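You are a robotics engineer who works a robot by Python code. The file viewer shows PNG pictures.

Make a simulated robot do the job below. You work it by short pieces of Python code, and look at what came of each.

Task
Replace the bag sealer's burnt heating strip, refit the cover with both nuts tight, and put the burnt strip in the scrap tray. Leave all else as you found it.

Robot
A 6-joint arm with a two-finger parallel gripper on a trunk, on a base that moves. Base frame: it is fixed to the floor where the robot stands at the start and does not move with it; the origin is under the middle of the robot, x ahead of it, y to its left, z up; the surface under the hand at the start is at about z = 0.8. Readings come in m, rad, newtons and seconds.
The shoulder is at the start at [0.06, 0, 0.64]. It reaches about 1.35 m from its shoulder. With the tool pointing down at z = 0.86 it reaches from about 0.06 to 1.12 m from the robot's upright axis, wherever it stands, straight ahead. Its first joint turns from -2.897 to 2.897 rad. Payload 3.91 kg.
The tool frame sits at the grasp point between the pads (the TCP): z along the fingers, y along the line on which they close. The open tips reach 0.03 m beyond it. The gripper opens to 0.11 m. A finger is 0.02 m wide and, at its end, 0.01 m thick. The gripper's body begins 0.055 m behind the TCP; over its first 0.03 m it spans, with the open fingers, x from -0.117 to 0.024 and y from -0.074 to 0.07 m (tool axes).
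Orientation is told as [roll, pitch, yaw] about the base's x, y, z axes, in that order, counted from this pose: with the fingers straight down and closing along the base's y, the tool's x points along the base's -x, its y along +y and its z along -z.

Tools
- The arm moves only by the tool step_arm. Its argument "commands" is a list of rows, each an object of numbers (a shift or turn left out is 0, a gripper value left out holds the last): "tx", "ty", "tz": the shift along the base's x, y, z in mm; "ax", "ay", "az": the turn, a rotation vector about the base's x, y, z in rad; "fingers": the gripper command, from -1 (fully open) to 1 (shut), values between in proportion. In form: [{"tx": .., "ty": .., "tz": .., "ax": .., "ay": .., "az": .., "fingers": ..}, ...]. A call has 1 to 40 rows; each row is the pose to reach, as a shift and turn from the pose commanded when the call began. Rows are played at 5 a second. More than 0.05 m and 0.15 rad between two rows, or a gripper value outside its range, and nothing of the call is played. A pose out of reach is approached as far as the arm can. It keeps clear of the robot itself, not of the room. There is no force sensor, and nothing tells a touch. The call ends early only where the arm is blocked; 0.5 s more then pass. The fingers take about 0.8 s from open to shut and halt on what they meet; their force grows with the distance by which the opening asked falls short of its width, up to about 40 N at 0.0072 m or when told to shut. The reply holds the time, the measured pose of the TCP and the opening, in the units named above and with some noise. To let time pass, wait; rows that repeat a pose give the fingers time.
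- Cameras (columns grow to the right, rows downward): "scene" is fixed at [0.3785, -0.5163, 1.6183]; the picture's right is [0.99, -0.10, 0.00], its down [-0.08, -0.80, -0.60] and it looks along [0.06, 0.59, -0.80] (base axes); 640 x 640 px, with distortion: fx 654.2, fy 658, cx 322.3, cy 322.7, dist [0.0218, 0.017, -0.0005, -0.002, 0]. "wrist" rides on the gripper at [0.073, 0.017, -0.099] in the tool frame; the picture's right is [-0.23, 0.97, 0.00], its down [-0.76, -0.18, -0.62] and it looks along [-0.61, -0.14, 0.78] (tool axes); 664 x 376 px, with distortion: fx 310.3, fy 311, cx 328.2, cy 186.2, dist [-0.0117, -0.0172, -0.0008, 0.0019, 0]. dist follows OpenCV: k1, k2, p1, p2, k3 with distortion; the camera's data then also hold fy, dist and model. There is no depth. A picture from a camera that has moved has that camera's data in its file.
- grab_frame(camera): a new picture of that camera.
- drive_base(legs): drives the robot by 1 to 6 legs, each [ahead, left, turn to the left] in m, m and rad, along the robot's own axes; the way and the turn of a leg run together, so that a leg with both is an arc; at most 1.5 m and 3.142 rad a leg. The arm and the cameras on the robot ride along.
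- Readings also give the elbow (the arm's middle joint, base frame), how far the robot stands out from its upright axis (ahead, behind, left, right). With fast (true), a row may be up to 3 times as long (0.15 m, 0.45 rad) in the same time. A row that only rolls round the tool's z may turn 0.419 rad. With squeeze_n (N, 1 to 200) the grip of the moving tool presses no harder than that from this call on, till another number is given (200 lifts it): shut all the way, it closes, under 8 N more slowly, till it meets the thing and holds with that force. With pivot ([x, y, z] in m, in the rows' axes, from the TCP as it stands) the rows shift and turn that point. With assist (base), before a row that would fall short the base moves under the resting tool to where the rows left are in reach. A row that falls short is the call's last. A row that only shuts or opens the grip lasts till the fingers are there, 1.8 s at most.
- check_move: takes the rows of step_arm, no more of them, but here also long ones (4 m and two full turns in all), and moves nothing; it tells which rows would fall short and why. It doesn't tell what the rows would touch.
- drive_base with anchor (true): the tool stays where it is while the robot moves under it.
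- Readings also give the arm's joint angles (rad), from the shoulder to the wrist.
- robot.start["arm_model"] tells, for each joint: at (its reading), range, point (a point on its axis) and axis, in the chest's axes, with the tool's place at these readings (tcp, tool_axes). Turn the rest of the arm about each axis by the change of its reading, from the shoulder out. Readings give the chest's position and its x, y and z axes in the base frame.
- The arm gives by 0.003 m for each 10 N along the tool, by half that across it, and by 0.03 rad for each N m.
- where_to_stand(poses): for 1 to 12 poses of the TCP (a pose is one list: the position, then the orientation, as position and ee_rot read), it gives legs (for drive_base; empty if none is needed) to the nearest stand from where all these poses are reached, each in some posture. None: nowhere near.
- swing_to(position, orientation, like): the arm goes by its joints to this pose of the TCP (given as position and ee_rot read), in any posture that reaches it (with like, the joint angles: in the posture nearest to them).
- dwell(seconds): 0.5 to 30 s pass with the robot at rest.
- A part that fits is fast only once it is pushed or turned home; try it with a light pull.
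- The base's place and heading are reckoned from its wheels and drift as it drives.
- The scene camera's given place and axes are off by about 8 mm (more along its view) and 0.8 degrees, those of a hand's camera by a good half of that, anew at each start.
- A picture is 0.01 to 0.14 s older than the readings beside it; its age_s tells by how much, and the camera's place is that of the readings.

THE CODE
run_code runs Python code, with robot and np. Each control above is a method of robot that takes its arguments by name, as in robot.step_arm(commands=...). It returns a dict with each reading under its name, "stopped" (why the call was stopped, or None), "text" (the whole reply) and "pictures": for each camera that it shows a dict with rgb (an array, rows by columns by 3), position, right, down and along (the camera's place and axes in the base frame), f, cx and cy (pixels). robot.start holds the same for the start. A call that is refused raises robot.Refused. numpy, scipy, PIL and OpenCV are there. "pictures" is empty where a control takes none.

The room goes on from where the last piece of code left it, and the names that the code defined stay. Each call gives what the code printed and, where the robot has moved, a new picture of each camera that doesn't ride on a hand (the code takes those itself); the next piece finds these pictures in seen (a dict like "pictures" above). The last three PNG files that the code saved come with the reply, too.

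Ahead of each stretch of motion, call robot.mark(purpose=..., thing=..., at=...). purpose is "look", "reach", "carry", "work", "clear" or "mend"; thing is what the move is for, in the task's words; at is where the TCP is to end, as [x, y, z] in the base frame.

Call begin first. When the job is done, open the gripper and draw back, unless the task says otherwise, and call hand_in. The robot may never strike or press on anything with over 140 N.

Request:
begin()

```text
The code runs in /workdir/runs/start0.
t: 0.0
position: [0.4081, 0.431, 1.0858]
ee_rot: [0.002, 0.003, -0.001]
grip_width: 0.11
joint angles: [-0.894, -0.068, 0.0, 1.616, 0.002, 1.592, 0.894]
elbow: [0.0608, 0.0022, 1.2356]
robot x, y, heading: [-0.0011, -0.0, 0.003]
stands out: [0.531, 0.305, 0.502, 0.305]
chest position: [0.0622, 0.0012, 0.6394]
chest axes: [[1.0, 0.0, -0.002], [0.0, 1.0, -0.0014], [0.002, 0.0014, 1.0]]
at 0 s; pictures: scene
```

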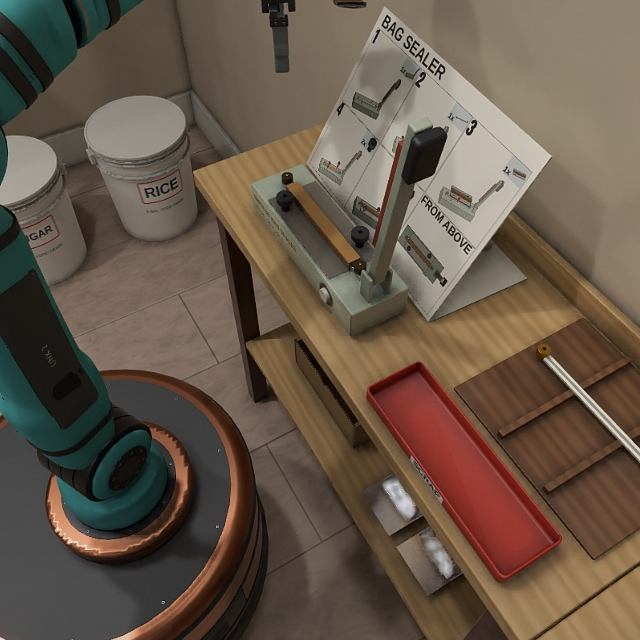

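```python
import numpy as np, cv2
from PIL import Image
print({k:v for k,v in robot.start.items() if k not in('pictures',)})
r=robot.grab_frame(camera='wrist')
print(r['text'])
w=r['pictures']['wrist']
print({k:v for k,v in w.items() if k!='rgb'})
Image.fromarray(w['rgb']).resize((1328,752),Image.LANCZOS).save('w.png')
s=robot.start['pictures']['scene']
print({k:v for k,v in s.items() if k!='rgb'})
Image.fromarray(s['rgb']).crop((230,0,570,340)).resize((1360,1360),Image.LANCZOS).save('s.png')
Image.fromarray(s['rgb']).crop((340,300,640,600)).resize((1200,1200),Image.LANCZOS).save('s2.png')
```

```text
{'stopped': None, 'text': 't: 0.0\nposition: [0.4081, 0.431, 1.0858]\nee_rot: [0.002, 0.003, -0.001]\ngrip_width: 0.11\njoint angles: [-0.894, -0.068, 0.0, 1.616, 0.002, 1.592, 0.894]\nelbow: [0.0608, 0.0022, 1.2356]\nrobot x, y, heading: [-0.0011, -0.0, 0.003]\nstands out: [0.531, 0.305, 0.502, 0.305]\nchest position: [0.0622, 0.0012, 0.6394]\nchest axes: [[1.0, 0.0, -0.002], [0.0, 1.0, -0.0014], [0.002, 0.0014, 1.0]]', 't': 0.0, 'position': [0.4081, 0.431, 1.0858], 'ee_rot': [0.002, 0.003, -0.001], 'grip_width': 0.11, 'joint angles': [-0.894, -0.068, 0.0, 1.616, 0.002, 1.592, 0.894], 'elbow': [0.0608, 0.0022, 1.2356], 'robot x, y, heading': [-0.0011, -0.0, 0.003], 'stands out': [0.531, 0.305, 0.502, 0.305], 'chest position': [0.0622, 0.0012, 0.6394], 'chest axes': [[1.0, 0.0, -0.002], [0.0, 1.0, -0.0014], [0.002, 0.0014, 1.0]], 'arm_model': {'at': [-0.89361, -0.06824, 0.0, 1.61548, 0.00105, 1.59174, 0.89308], 'range': [[-2.86234, 2.86234], [-1.46608, 2.05949], [0.0, 0.0], [0.03491, 2.56563], [-2.86234, 2.86234], [-2.00713, 2.00713], [-3.00197, 3.00197]], 'point': [[-0.001, -0.0007, -0.1494], [-0.0013, -0.0009, 0.0006], [-0.0093, -0.0106, 0.178], [0.0011, 0.0028, 0.5952],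 [0.11, 0.1383, 0.646], [0.3431, 0.4282, 0.6556], [0.3433, 0.4285, 0.5856]], 'axis': [[0.002, 0.0014, -1.0], [-0.7793, 0.6266, -0.0007], [0.0, 0.0, 0.0], [-0.7793, 0.6266, -0.0007], [0.6264, 0.7791, 0.0259], [-0.7793, 0.6266, 0.0002], [0.0029, 0.004, -1.0]], 'slides': [False, False, False, False, False, False, False], 'tcp': [0.3437, 0.429, 0.4506], 'tool_axes': [[-1.0, -0.0005, -0.0029], [-0.0006, 1.0, 0.004], [0.0029, 0.004, -1.0]]}}
taken
{'position': array([0.3346, 0.4475, 1.1864]), 'right': array([0.2268, 0.974 , 0.0019]), 'down': array([ 0.762 , -0.1786,  0.6224]), 'along': array([ 0.6065, -0.1398, -0.7827]), 'f': 310.3, 'cx': 328.2, 'cy': 186.2, 'fy': 311.0, 'dist': array([-0.0117, -0.0172, -0.0008,  0.0019,  0.    ]), 'model': 'radial', 'age_s': 0.033}
{'position': array([ 0.3785, -0.5163,  1.6183]), 'right': array([ 0.9947, -0.1029,  0.    ]), 'down': array([-0.0827, -0.7992, -0.5953]), 'along': array([ 0.0612,  0.5922, -0.8035]), 'f': 654.2, 'cx': 322.3, 'cy': 322.7, 'fy': 658.0, 'dist': array([ 0.0218,  0.017 , -0.0005, -0.002 ,  0.    ]), 'model': 'radial', 'age_s': 0.022}
at 0 s; pictures: w.png, s.png, s2.png
```

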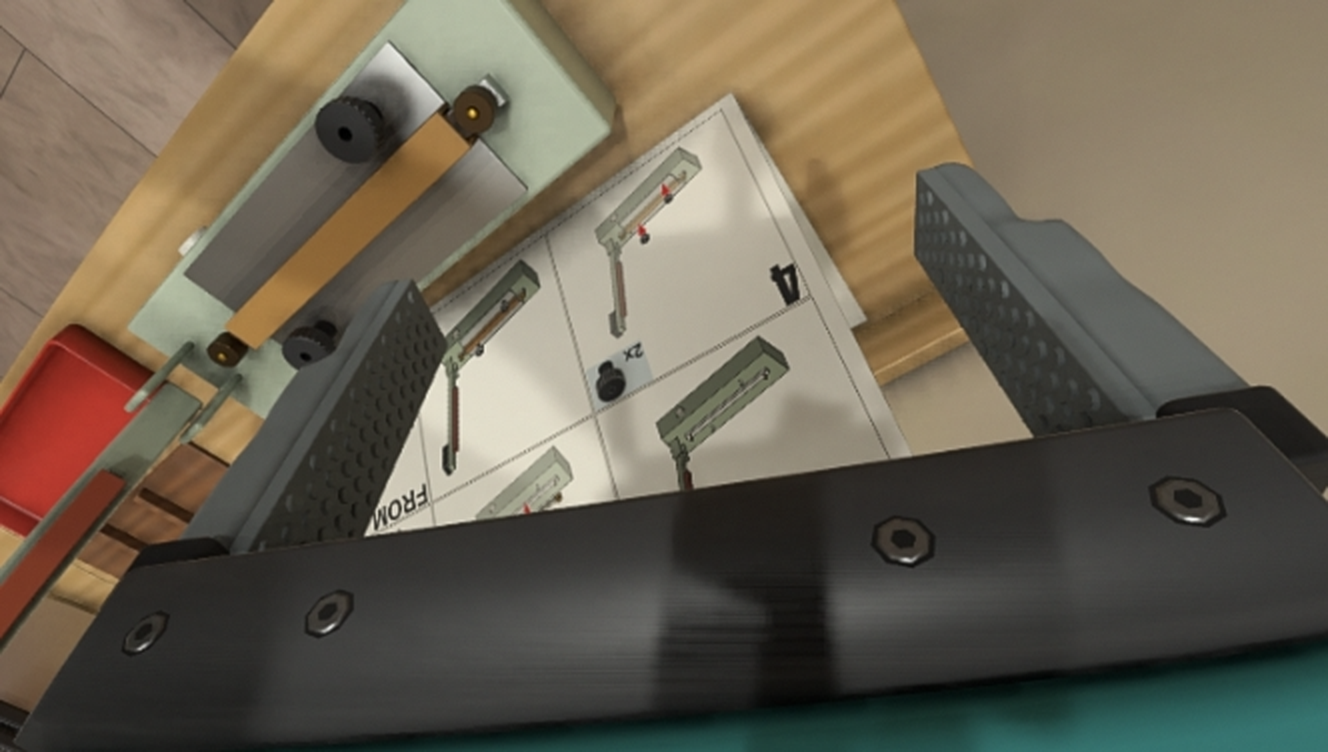

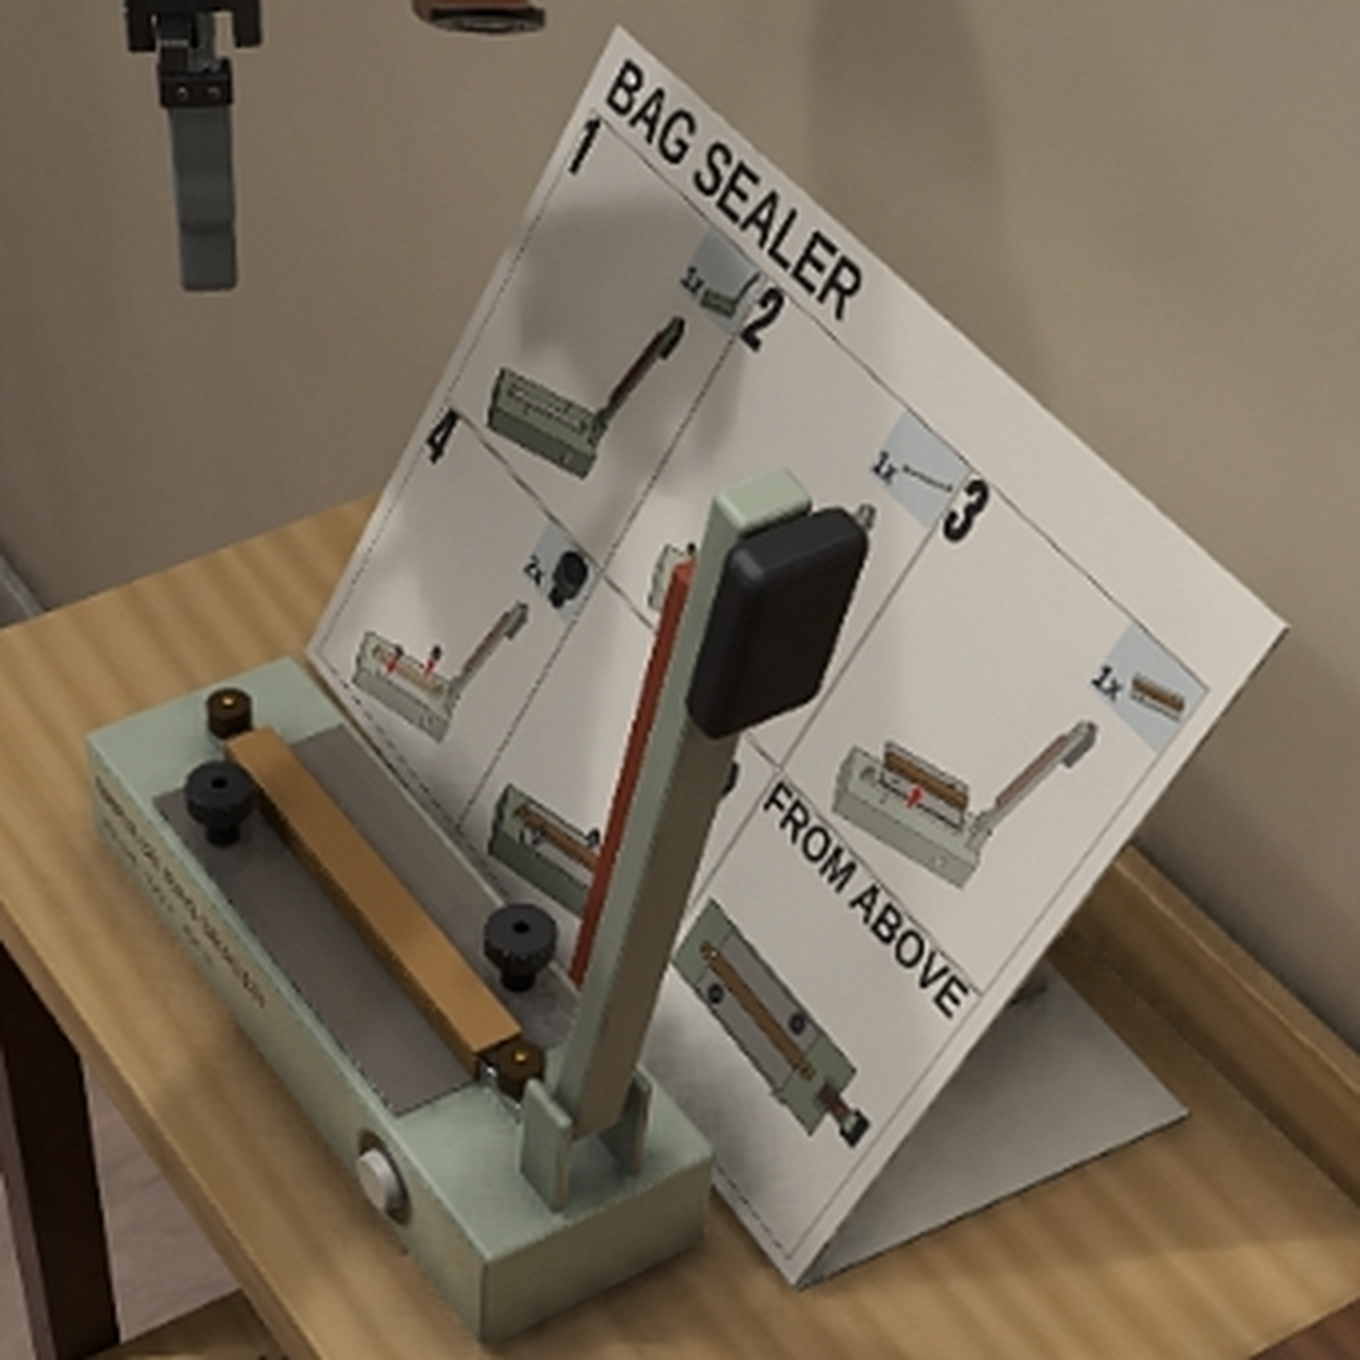

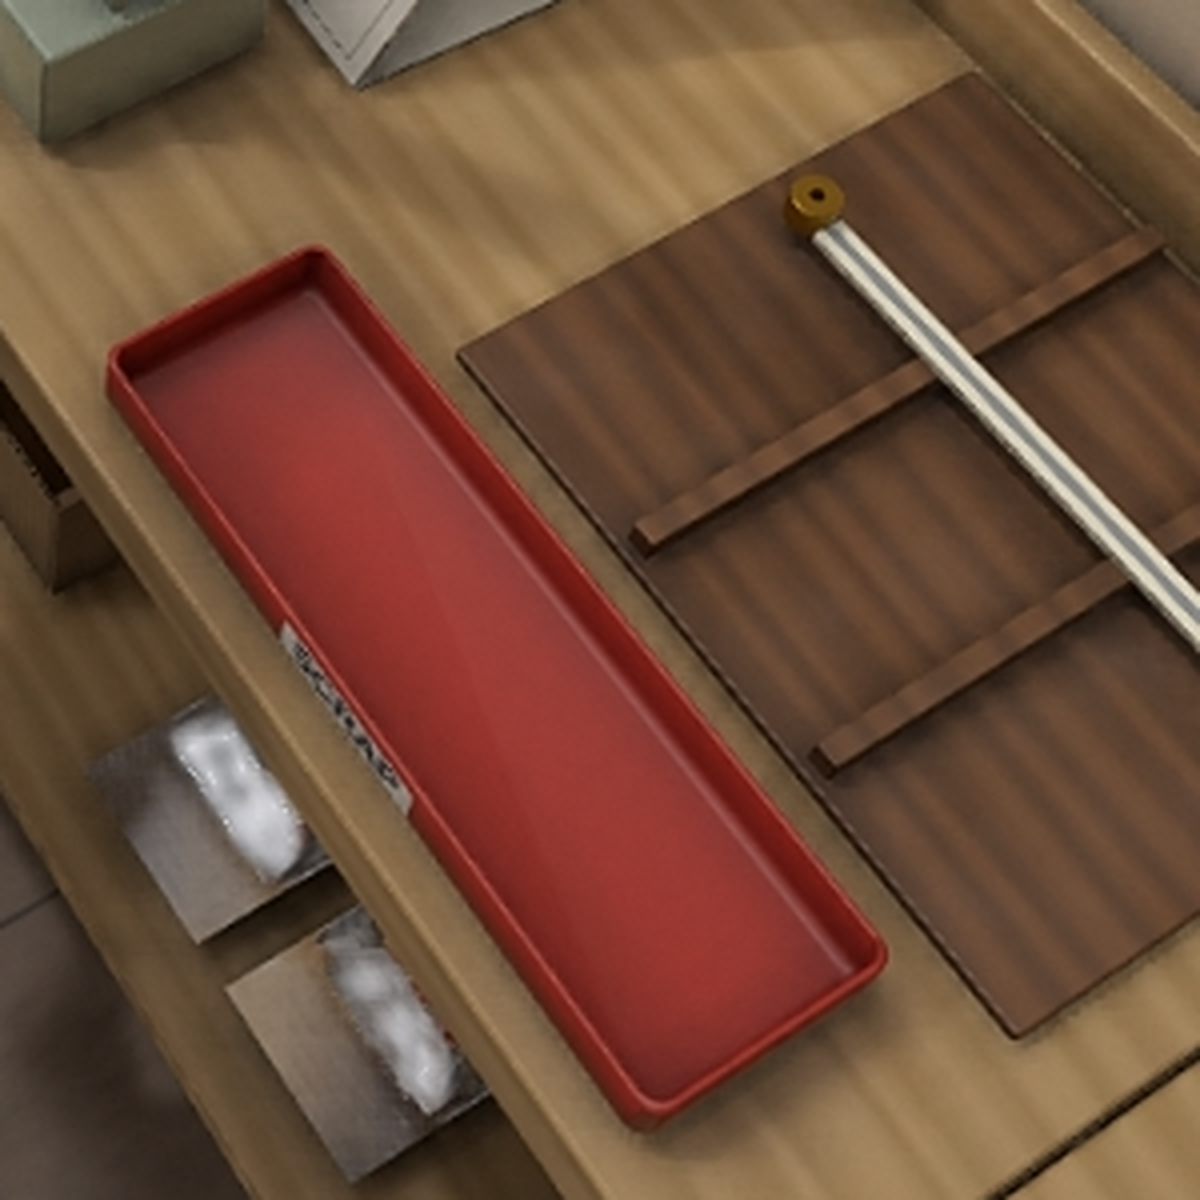

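```python
from scipy.spatial.transform import Rotation as Rot
def K(p): return np.array([[p['f'],0,p['cx']],[0,p['fy'],p['cy']],[0,0,1.]])
def Rc(p):
    M=np.stack([p['right'],p['down'],p['along']],1).astype(float)
    u,s_,vt=np.linalg.svd(M); return u@vt
def ray(p,uv):
    n=cv2.undistortPoints(np.array([[uv]],float),K(p),np.array(p['dist'],float))[0,0]
    d=Rc(p)@np.array([n[0],n[1],1.]); return np.array(p['position'],float),d/np.linalg.norm(d)
def proj(p,X):
    X=np.atleast_2d(np.array(X,float)); Xc=(X-p['position'])@Rc(p)
    uv,_=cv2.projectPoints(Xc,np.zeros(3),np.zeros(3),K(p),np.array(p['dist'],float)); return uv[:,0]
def onz(p,uv,z):
    o,d=ray(p,uv); return o+d*(z-o[2])/d[2]
def tri(obs):
    A=np.zeros((3,3));b=np.zeros(3);rs=[ray(p,uv) for p,uv in obs]
    for o,d in rs:
        M=np.eye(3)-np.outer(d,d);A+=M;b+=M@o
    X=np.linalg.solve(A,b)
    return X,[np.linalg.norm(np.cross(X-o,d)) for o,d in rs]
def avg(cam,n=6):
    ps=[robot.grab_frame(camera=cam)['pictures'][cam] for i in range(n)]
    p=dict(ps[-1]); p['rgb']=np.mean([q['rgb'].astype(float) for q in ps],0).round().astype(np.uint8)
    for k in('position','right','down','along'): p[k]=np.mean([q[k] for q in ps],0)
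    return p
def crop(p,box,sc,name,gain=1.0,grid=0):
    im=p['rgb']
    if gain!=1: im=(255*(im/255.)**(1/gain)).astype(np.uint8)
    I=Image.fromarray(im).crop(box).resize(((box[2]-box[0])*sc,(box[3]-box[1])*sc),Image.BICUBIC)
    if grid:
        from PIL import ImageDraw
        d=ImageDraw.Draw(I)
        for x in range((box[0]//grid+1)*grid,box[2],grid):
            X=(x-box[0]+.5)*sc; d.line([(X,0),(X,8)],fill=(0,255,255)); d.text((X+2,8),str(x),fill=(0,255,255))
        for y in range((box[1]//grid+1)*grid,box[3],grid):
            Y=(y-box[1]+.5)*sc; d.line([(0,Y),(8,Y)],fill=(0,255,255)); d.text((10,Y-4),str(y),fill=(0,255,255))
    I.save(name)
def un(X,Y,box,sc): return ((X+.5)/sc-.5+box[0],(Y+.5)/sc-.5+box[1])
S0=avg('scene',8);W0=avg('wrist',8)
bs=(230,0,570,340)
pts={'nutA':((219,783),(345,134)),'nutB':((521,928),(304,352)),'pin1':((229,702),(472,113)),'pin2':((521,1057),(222,355)),
 'coverC1':((153,797),(390,42)),'coverC2':((336,725),(527,188)),'coverC3':((396,1113),(184,273)),'sheetBL':((307,650),(731,93)),'bodyC':((293,657),(612,131))}
for k,(a,b) in pts.items():
    X,e=tri([(S0,un(*a,bs,4)),(W0,un(*b,(0,0),2))]); print(k,X.round(4),np.round(e,4))
crop(S0,(240,150,420,340),7,'a.png',1.3)
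crop(W0,(40,0,330,230),5,'b.png',1.3)
crop(S0,(300,40,520,310),5,'c.png',1.0)
```

```text
nutA [0.3957 0.2823 0.8868] [0.0037 0.0037]
nutB [0.5067 0.1889 0.8865] [0.0036 0.0036]
pin1 [0.4035 0.3419 0.8767] [0.0039 0.0039]
pin2 [0.4997 0.1303 0.8793] [0.0027 0.0027]
coverC1 [0.3679 0.3097 0.8569] [0.0043 0.0043]
coverC2 [0.4507 0.348  0.8548] [0.0024 0.0024]
coverC3 [0.4515 0.126  0.8581] [0.0032 0.0032]
sheetBL [0.446  0.4692 0.7945] [0.0043 0.0043]
bodyC [0.4353 0.4014 0.848 ] [0.0038 0.0038]
at 0 s; pictures: a.png, b.png, c.png
```

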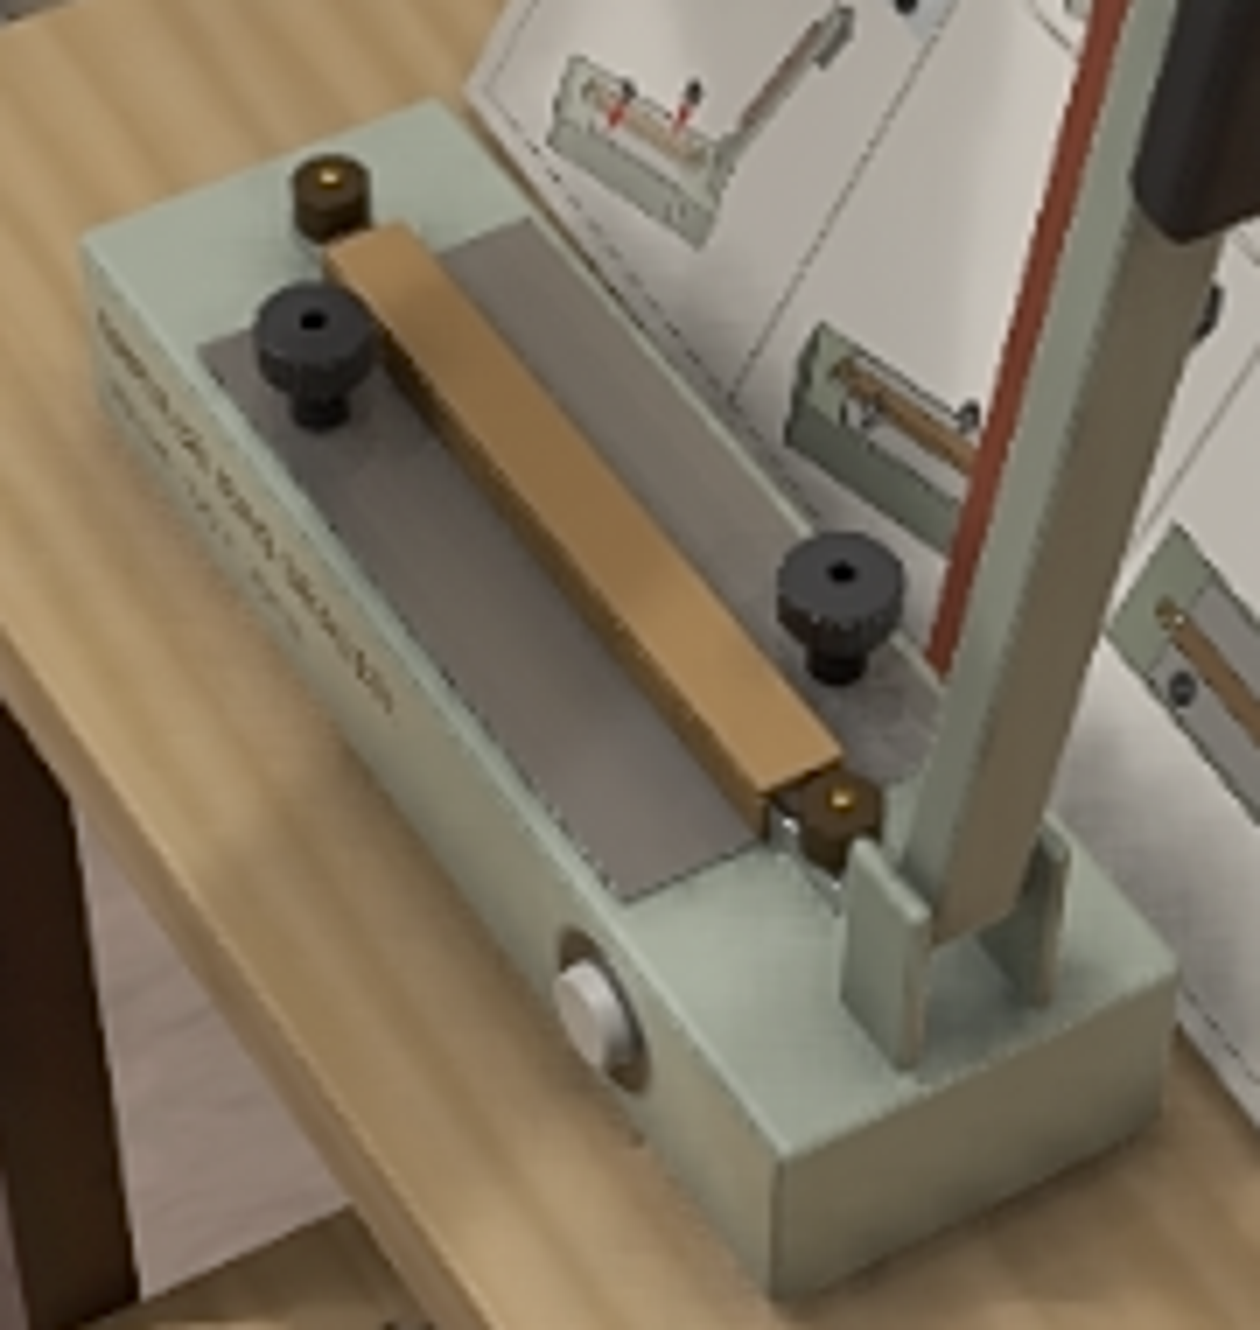

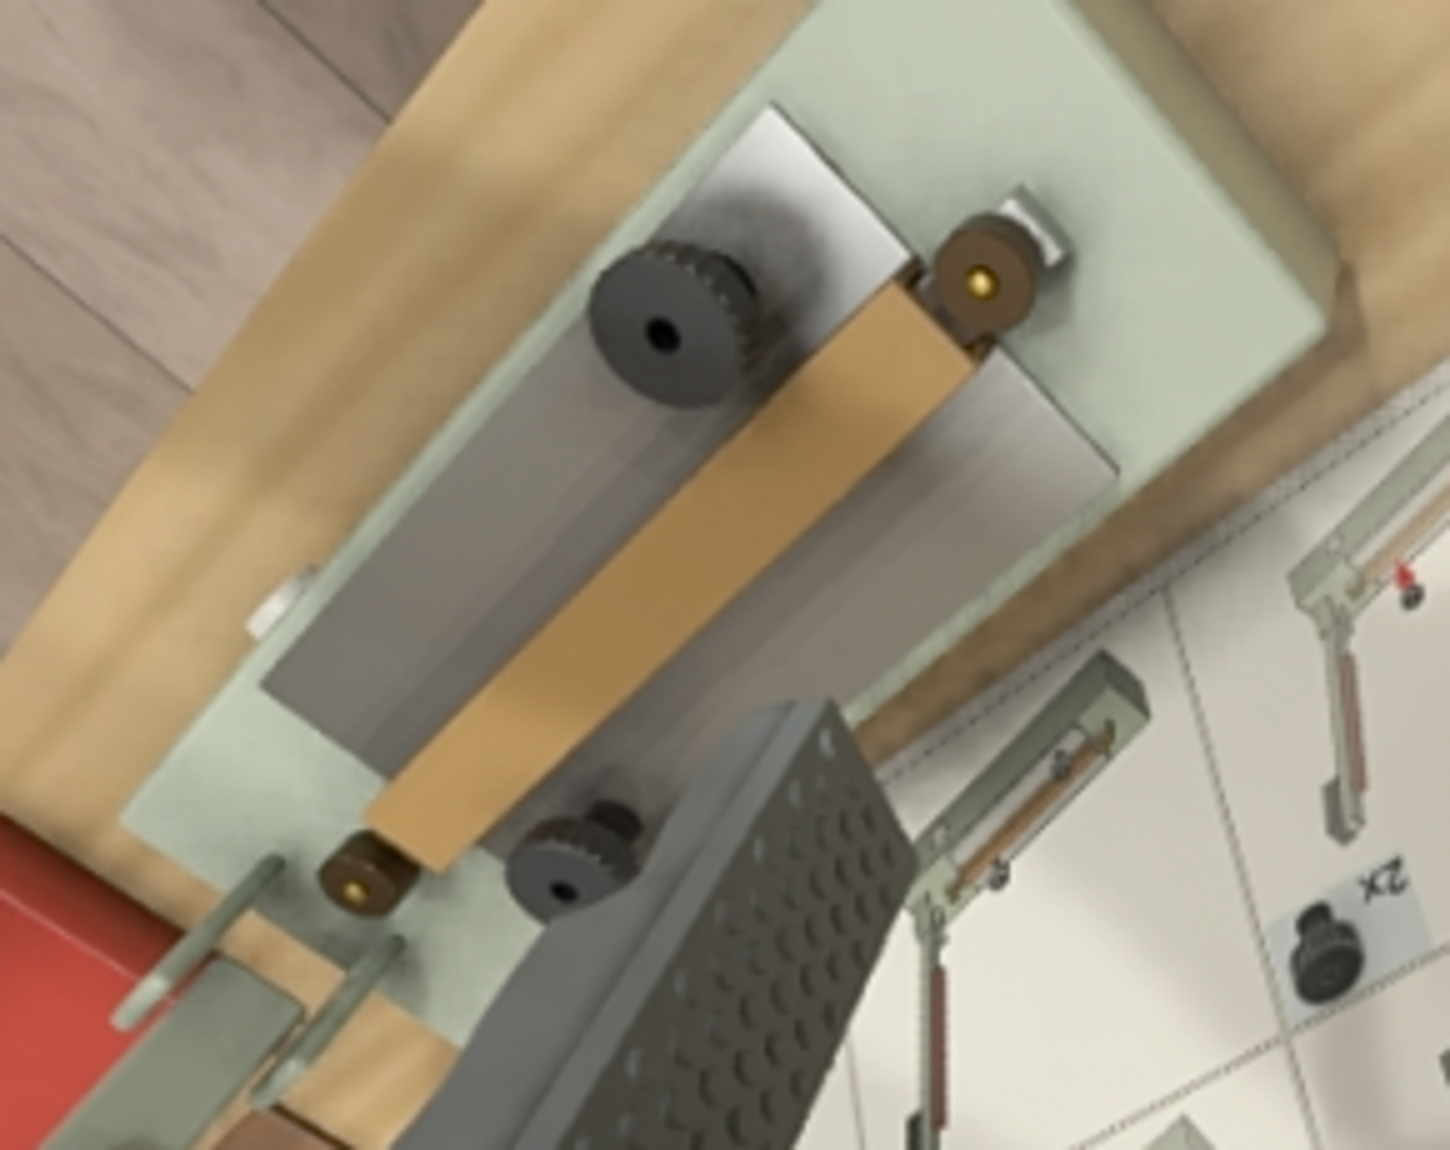

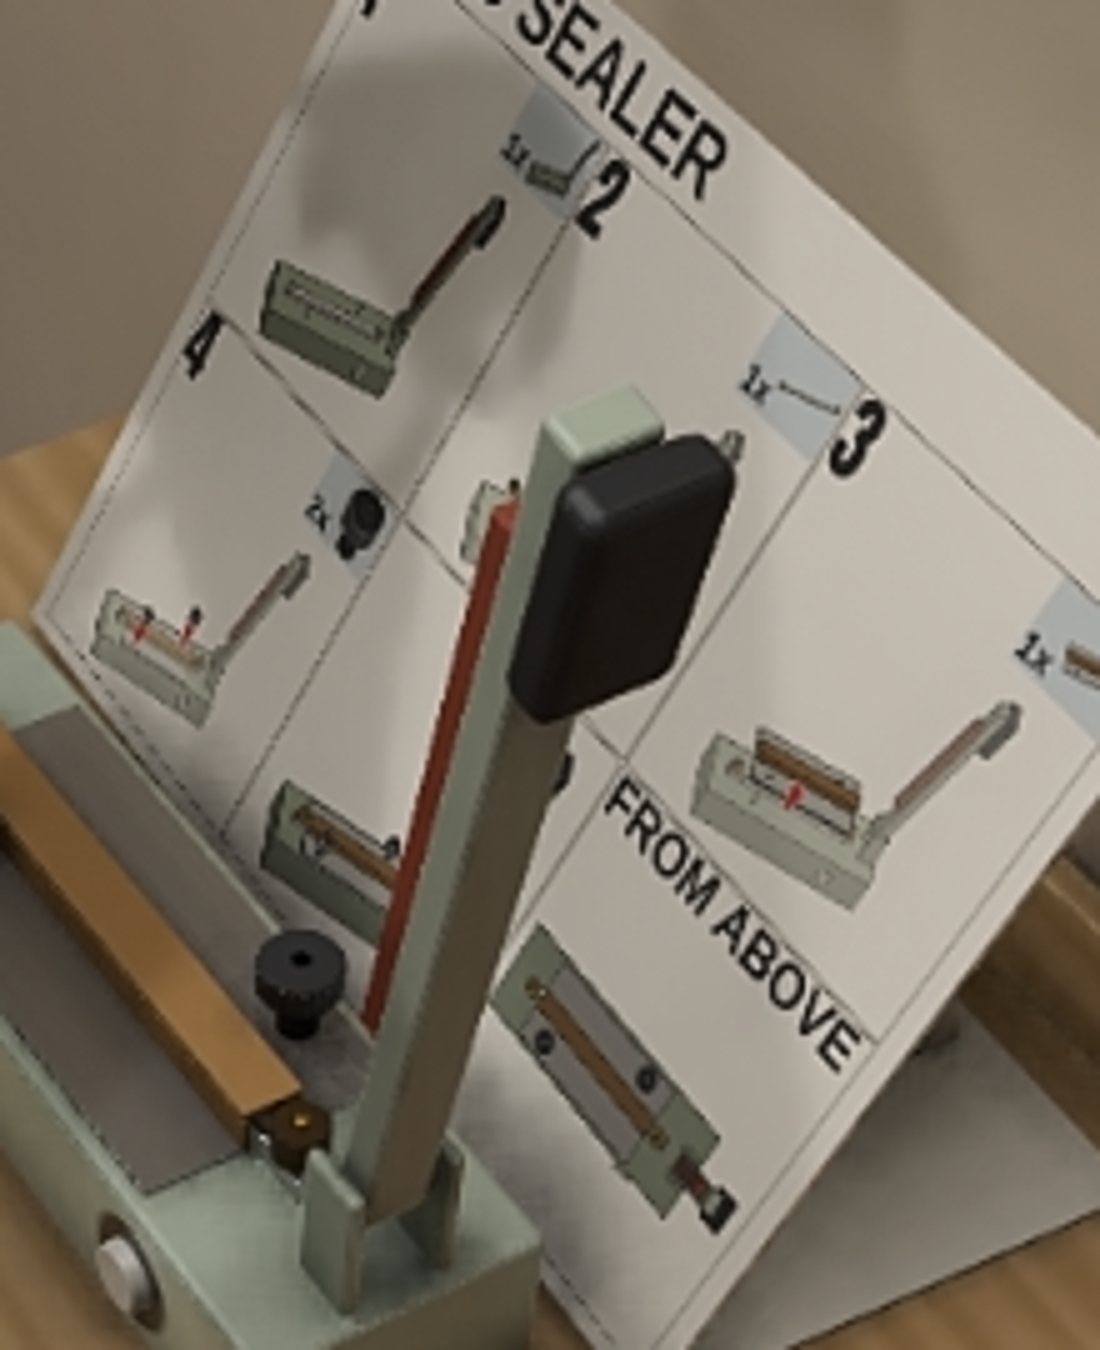

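```python
P1=np.array([0.4035,0.3419,0.877]);P2=np.array([0.4997,0.1303,0.879])
ax=(P2-P1);ax[2]=0;ax/=np.linalg.norm(ax); ay=np.array([-ax[1],ax[0],0]); C=(P1+P2)/2;C[2]=0
print(ax,ay,C,np.degrees(np.arctan2(ax[1],ax[0])))
def loc(X): X=np.array(X)-C; return np.array([X@ax,X@ay,X[2]]).round(4)
def onplane(p,uv,P,n):
    o,d=ray(p,uv); return o+d*((P-o)@n)/(d@n)
for k,(a,b) in pts.items():
    X,e=tri([(S0,un(*a,bs,4)),(W0,un(*b,(0,0),2))]); print(k,loc(X))
for k,a in {'levertop':(765,500),'leverbase':(590,1130),'handle top':(795,530),'handlebot':(755,720)}.items():
    print(k,loc(onplane(S0,un(*a,bs,4),C,ay)))
for k,a in {'levertopL':(715,490),'red top':(683,570),'red bot':(575,985)}.items():
    print(k,loc(onplane(S0,un(*a,bs,4),C-0.011*ay,ay)))
BL=onz(S0,un(307,650,bs,4),0.7965);BR=onz(S0,un(795,1285,bs,4),0.7965)
print('sheet',BL,BR,loc(BL),loc(BR))
e=(BR-BL)/np.linalg.norm(BR-BL)
TL=onplane(S0,un(618,27,bs,4),BL,e);TR=onplane(S0,un(1290,627,bs,4),BR,e);print(TL,TR,loc(TL),loc(TR))
b2=(340,300)
for k,a,z in [('tray1',(107,355),.815),('tray2',(318,243),.815),('tray3',(890,955),.815),('tray4',(648,1120),.815),('board1',(457,355),.8),('board2',(977,68),.8),('board3',(1015,1037),.8),('rail1a',(640,527),.81),('rail1b',(1155,232),.81),('rail2a',(820,750),.81),('eye',(817,195),.823),('stripedge',(1199,625),.815)]:
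    X=onz(S0,un(*a,b2,4),z);print(k,X.round(4),loc(X))
for k,a in {'tabFL':(193,170),'tabBL':(322,124),'tabF':(470,566)}.items():
    X=onz(S0,a,.7965);print(k,X.round(4),loc(X))
crop(S0,(200,0,420,110),6,'a.png',1.5)
```

```text
[ 0.41386777 -0.91033701  0.        ] [0.91033701 0.41386777 0.        ] [0.4516 0.2361 0.    ] -65.55196519541369
nutA [-0.0652 -0.0317  0.8868]
nutB [0.0657 0.0306 0.8865]
pin1 [-0.1162 -0.      0.8767]
pin2 [0.1162 0.     0.8793]
coverC1 [-0.1017 -0.0457  0.8569]
coverC2 [-0.1022  0.0455  0.8548]
coverC3 [ 0.1002 -0.0457  0.8581]
sheetBL [-0.2145  0.0914  0.7945]
bodyC [-0.1572  0.0535  0.848 ]
levertop [0.213  0.     1.1911]
leverbase [ 0.1667 -0.      0.8905]
handle top [0.2264 0.     1.1905]
handlebot [ 0.2222 -0.      1.1242]
levertopL [ 0.2056 -0.011   1.1935]
red top [ 0.1963 -0.011   1.162 ]
red bot [ 0.1645 -0.011   0.9702]
sheet [0.45003442 0.4688332  0.7965    ] [0.60684701 0.07576292 0.7965    ] [-0.2125  0.0949  0.7965] [0.2102 0.075  0.7965]
[0.5884885  0.52406847 1.0581599 ] [0.74693318 0.13164929 1.05912377] [-0.2055  0.2438  1.0582] [0.2173 0.2256 1.0591]
tray1 [ 0.4902 -0.0458  0.815 ] [ 0.2726 -0.0815  0.815 ]
tray2 [ 0.5739 -0.0069  0.815 ] [0.2718 0.0108 0.815 ]
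tray3 [ 0.6987 -0.2799  0.815 ] [0.572  0.0114 0.815 ]
tray4 [ 0.6121 -0.3198  0.815 ] [ 0.5725 -0.0839  0.815 ]
board1 [ 0.6185 -0.05    0.8   ] [0.3295 0.0335 0.8   ]
board2 [0.8492 0.0563 0.8   ] [0.3283 0.2876 0.8   ]
board3 [ 0.7345 -0.3033  0.8   ] [0.6081 0.0343 0.8   ]
rail1a [ 0.6627 -0.1287  0.81  ] [0.4195 0.0412 0.81  ]
rail1b [ 0.8828 -0.0306  0.81  ] [0.4212 0.2821 0.81  ]
rail2a [ 0.6995 -0.2123  0.81  ] [0.5108 0.0401 0.81  ]
eye [ 0.7582 -0.0101  0.823 ] [0.351  0.1772 0.823 ]
stripedge [ 0.835  -0.1845  0.815 ] [0.5415 0.1749 0.815 ]
tabFL [0.236  0.4678 0.7965] [-0.3001 -0.1004  0.7965]
tabBL [0.4915 0.5804 0.7965] [-0.2969  0.1788  0.7965]
tabF [ 0.5833 -0.2959  0.7965] [ 0.5388 -0.1003  0.7965]
at 0 s; pictures: a.png
```

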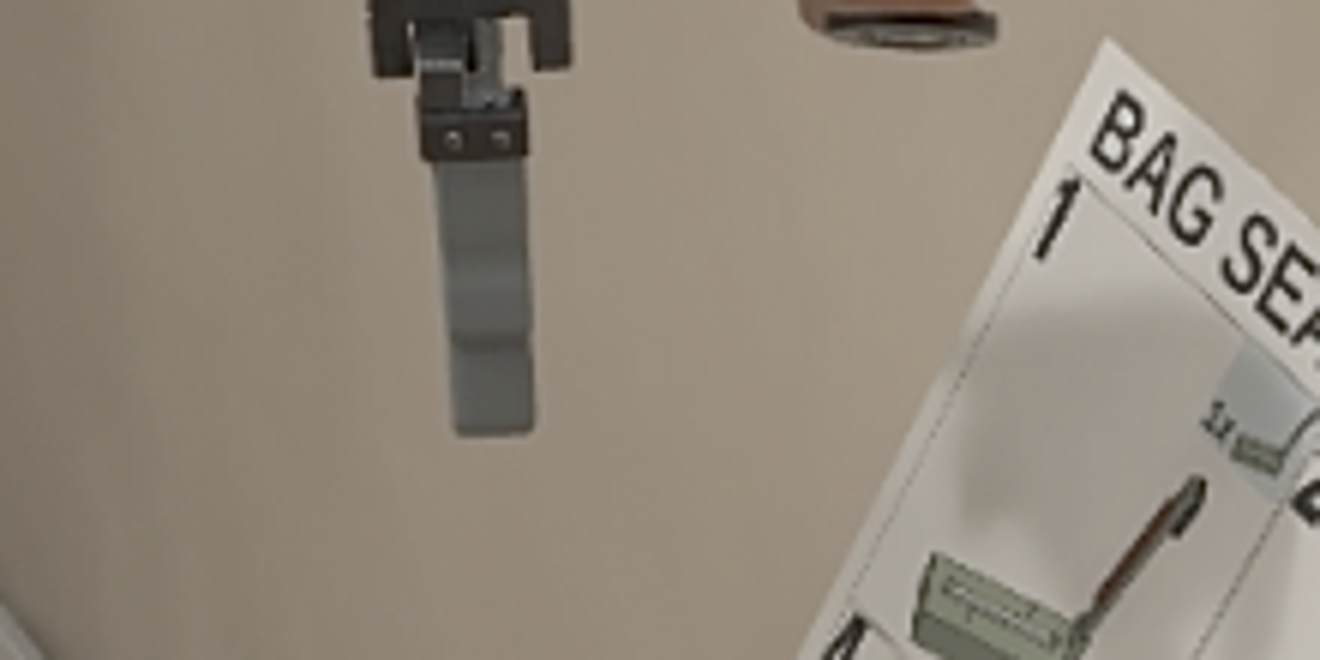

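```python
r=robot.grab_frame(camera='wrist');print(r.keys())
ps=[robot.grab_frame(camera='wrist')['pictures']['wrist'] for i in range(8)]
print(np.array([p['position'] for p in ps]));print(np.array([p['along'] for p in ps]))
R0=np.diag([-1.,1,-1])
def Rtool(rpy): return Rot.from_euler('xyz',rpy).as_matrix()@R0
cmd={'p':np.array([0.4081,0.431,1.0858]),'R':Rot.identity(),'yaw':0.0,'f':-1.0}
def rows_for(poses):
    rows=[]
    for p,yaw,f in poses:
        d=(np.array(p)-cmd['p'])*1000
        row={'tx':float(d[0]),'ty':float(d[1]),'tz':float(d[2]),'az':float(yaw-cmd['yaw'])}
        if f is not None: row['fingers']=float(f)
        rows.append(row)
    return rows
A=np.array([0.3957,0.2823,0.905]);B=np.array([0.5067,0.1889,0.905])
r=robot.check_move(commands=rows_for([(A+[0,0,.08],-1.1,None),(A,-2.2,None),(A,-0.5,None),(A,1.2,None),(A,2.4,None),(A,3.6,None)]));print(r['text'])
print(Rtool([0,0,0]).T@(W0['position']-cmd['p']), Rtool([0.002,0.003,-0.001]).T@(W0['position']-cmd['p']))
print(Rtool([0.002,0.003,-0.001]).T@Rc(W0))
crop(W0,(130,60,664,300),3,'a.png',1.5,grid=20)
```

```text
dict_keys(['stopped', 'text', 'taken', 'pictures'])
[[0.3346 0.4475 1.1864]
 [0.3346 0.4475 1.1864]
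 [0.3346 0.4475 1.1864]
 [0.3346 0.4475 1.1864]
 [0.3346 0.4475 1.1864]
 [0.3346 0.4475 1.1864]
 [0.3346 0.4475 1.1864]
 [0.3346 0.4475 1.1864]]
[[ 0.6065 -0.1398 -0.7827]
 [ 0.6065 -0.1398 -0.7827]
 [ 0.6065 -0.1398 -0.7827]
 [ 0.6065 -0.1398 -0.7827]
 [ 0.6065 -0.1398 -0.7827]
 [ 0.6065 -0.1398 -0.7827]
 [ 0.6065 -0.1398 -0.7827]
 [ 0.6065 -0.1398 -0.7827]]
every row is in reach
[ 0.0735  0.0165 -0.1006] [ 0.07381793  0.01662722 -0.10034594]
[[-2.25817588e-01 -7.60340700e-01 -6.09006105e-01]
 [ 9.74169434e-01 -1.76620383e-01 -1.40709471e-01]
 [-5.75753833e-04 -6.25049806e-01  7.80584658e-01]]
at 0 s; pictures: scene, a.png
```

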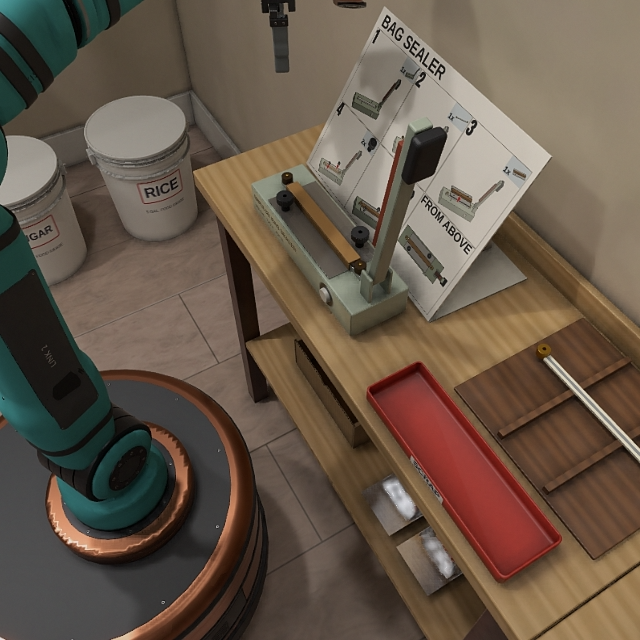

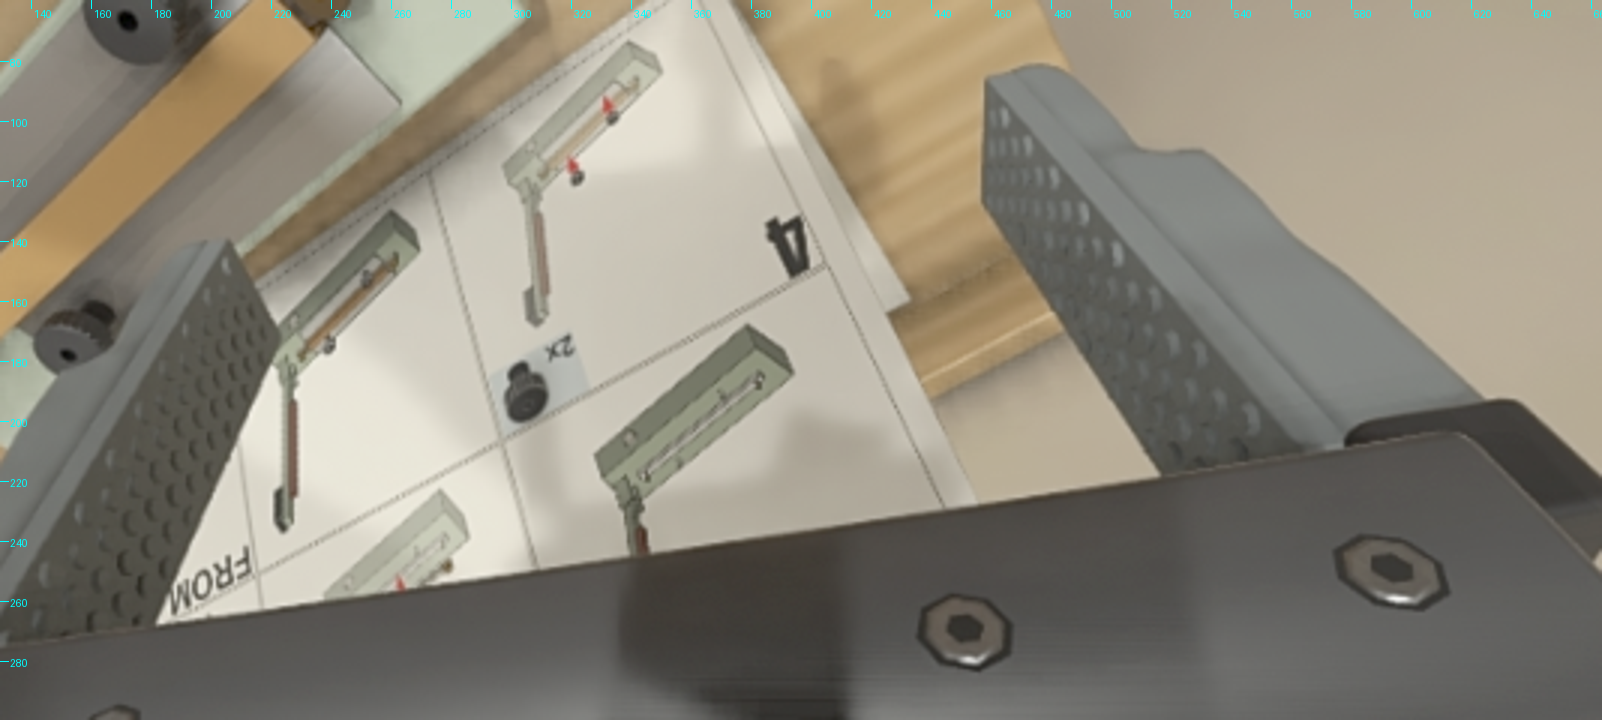

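```python
def fw(w): return 1-2*w/0.11
LOG=[];VIEWS=[]
def play(poses,**kw):
    r=robot.step_arm(commands=rows_for(poses),**kw)
    p,yaw,f=poses[-1]
    cmd['p']=np.array(p,float);cmd['yaw']=yaw
    for q in poses:
        if q[2] is not None: cmd['f']=q[2]
    LOG.append((cmd['p'].copy(),cmd['yaw'],r['position'],r['ee_rot'],r['grip_width']))
    print('t',r['t'],'stop',r['stopped'],'cmd',cmd['p'].round(4),round(cmd['yaw'],3),'meas',r['position'],r['ee_rot'],'w',r['grip_width'],'q',r['joint angles'])
    if r['stopped']: print(r['text'])
    global last; last=r
    return r
def line(p,yaw=None,f=None,dp=0.03,da=0.13,start=None,n=None):
    p0,y0,f0=start if start else (cmd['p'],cmd['yaw'],cmd['f'])
    p=np.array(p,float); p0=np.array(p0,float)
    if yaw is None: yaw=y0
    if f is None: f=f0
    if n is None: n=max(1,int(np.ceil(np.linalg.norm(p-p0)/dp-1e-6)),int(np.ceil(abs(yaw-y0)/da-1e-6)))
    return [(p0+(p-p0)*i/n,y0+(yaw-y0)*i/n,f0+(f-f0)*i/n) for i in range(1,n+1)]
def snap(n=4):
    w=avg('wrist',n); w['cmd']=(cmd['p'].copy(),cmd['yaw']); w['meas']=(last['position'],last['ee_rot'],last['grip_width']); VIEWS.append(w); return w
def big(w,name,g=1.2): crop(w,(0,0,664,376),2,name,g,grid=50)
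robot.mark(purpose='reach',thing='left cover nut',at=[0.396,0.282,0.905])
play(line([0.402,0.36,1.04],-0.8,fw(0.085)))
W1=snap();big(W1,'w1.png')
play(line([0.398,0.305,0.995],-1.55,fw(0.065)))
W2=snap();big(W2,'w2.png')
for w in (W1,W2): print(w['position'],w['right'],w['along'],w['age_s'])
```

```text
t 2.8 stop None cmd [0.402 0.36  1.04 ] -0.8 meas [0.3999, 0.3597, 1.0422] [0.002, 0.004, -0.799] w 0.0849 q [-0.812, -0.173, 0.0, 1.798, 0.003, 1.513, 1.607]
t 4.4 stop None cmd [0.398 0.305 0.995] -1.55 meas [0.3964, 0.3043, 0.997] [0.004, 0.002, -1.552] w 0.0649 q [-0.737, -0.244, 0.0, 1.941, 0.0, 1.438, 2.288]
[0.3609 0.4225 1.1416] [8.554e-01 5.179e-01 5.000e-04] [ 0.321  -0.5295 -0.7852] 0.036
[0.4117 0.377  1.0978] [ 0.9782 -0.2079  0.0016] [-0.1277 -0.6067 -0.7846] 0.038
at 4 s; pictures: scene, w1.png, w2.png
```

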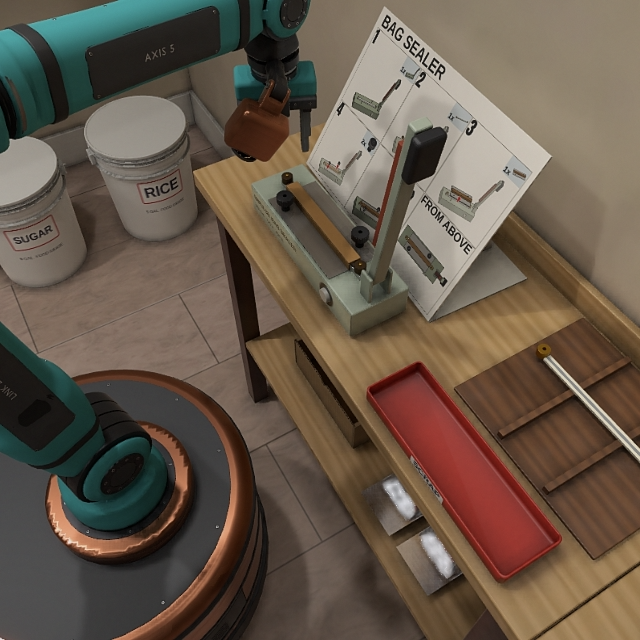

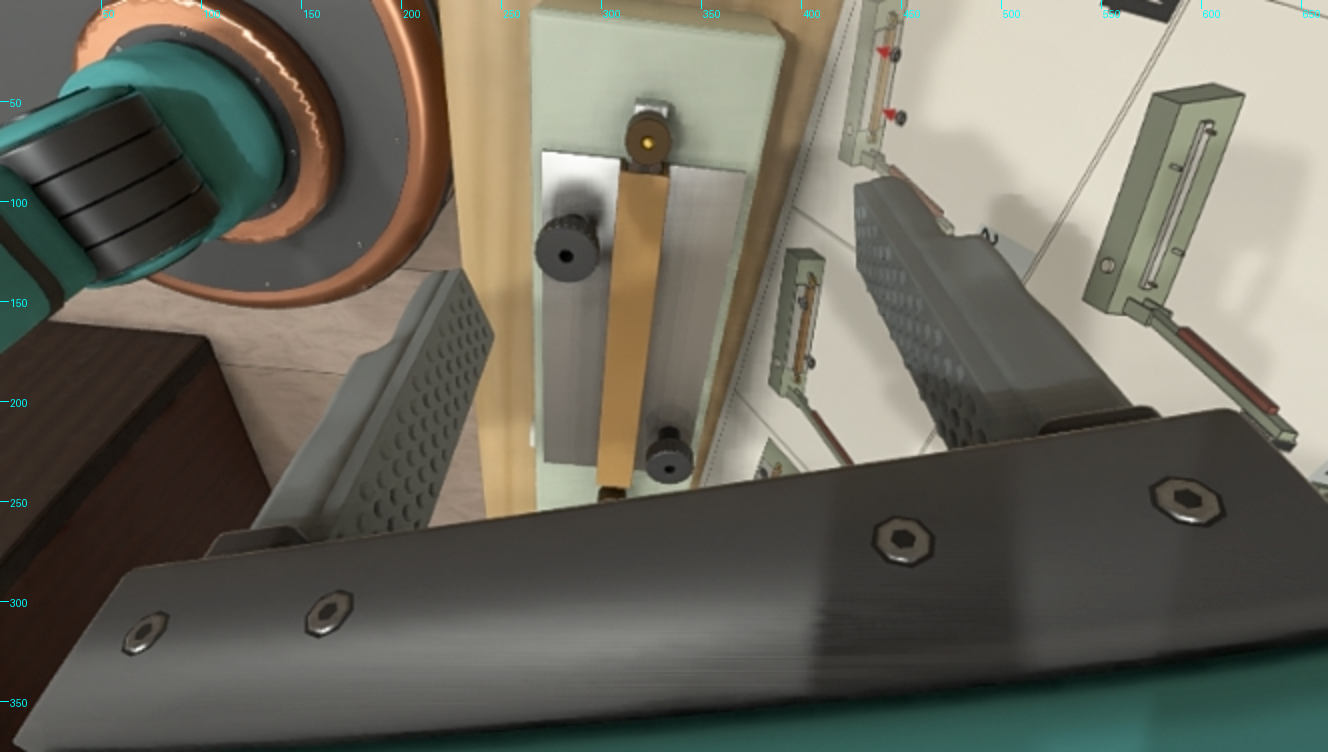

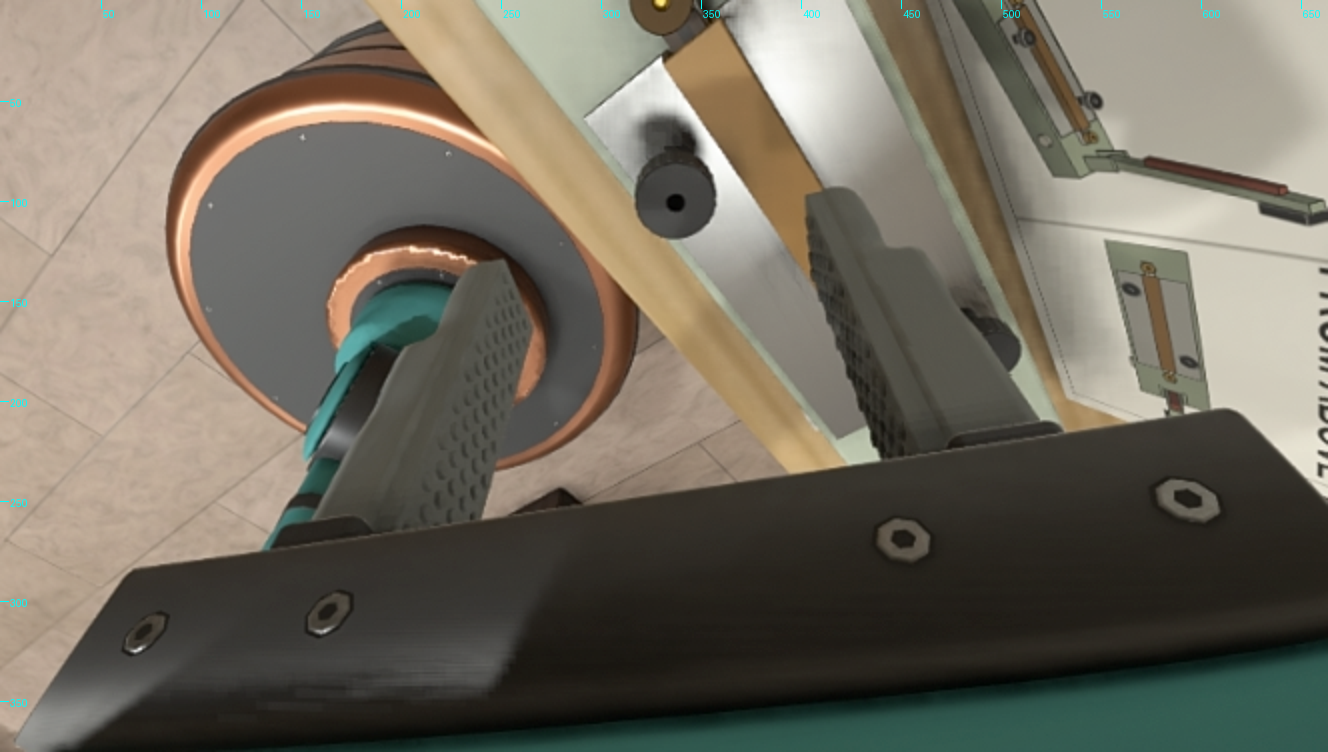

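```python
S2=avg('scene',6)
W0['cmd']=(np.array([0.4081,0.431,1.0858]),0.);W0['meas']=([0.4081,0.431,1.0858],[0.002,0.003,-0.001],0.11)
crop(W1,(220,0,440,260),6,'a.png',1.3,grid=10)
crop(W2,(230,0,450,230),6,'b.png',1.3,grid=10)
crop(S2,(190,0,340,200),6,'c.png',1.6,grid=10)
```

```text
at 4 s; pictures: a.png, b.png, c.png
```

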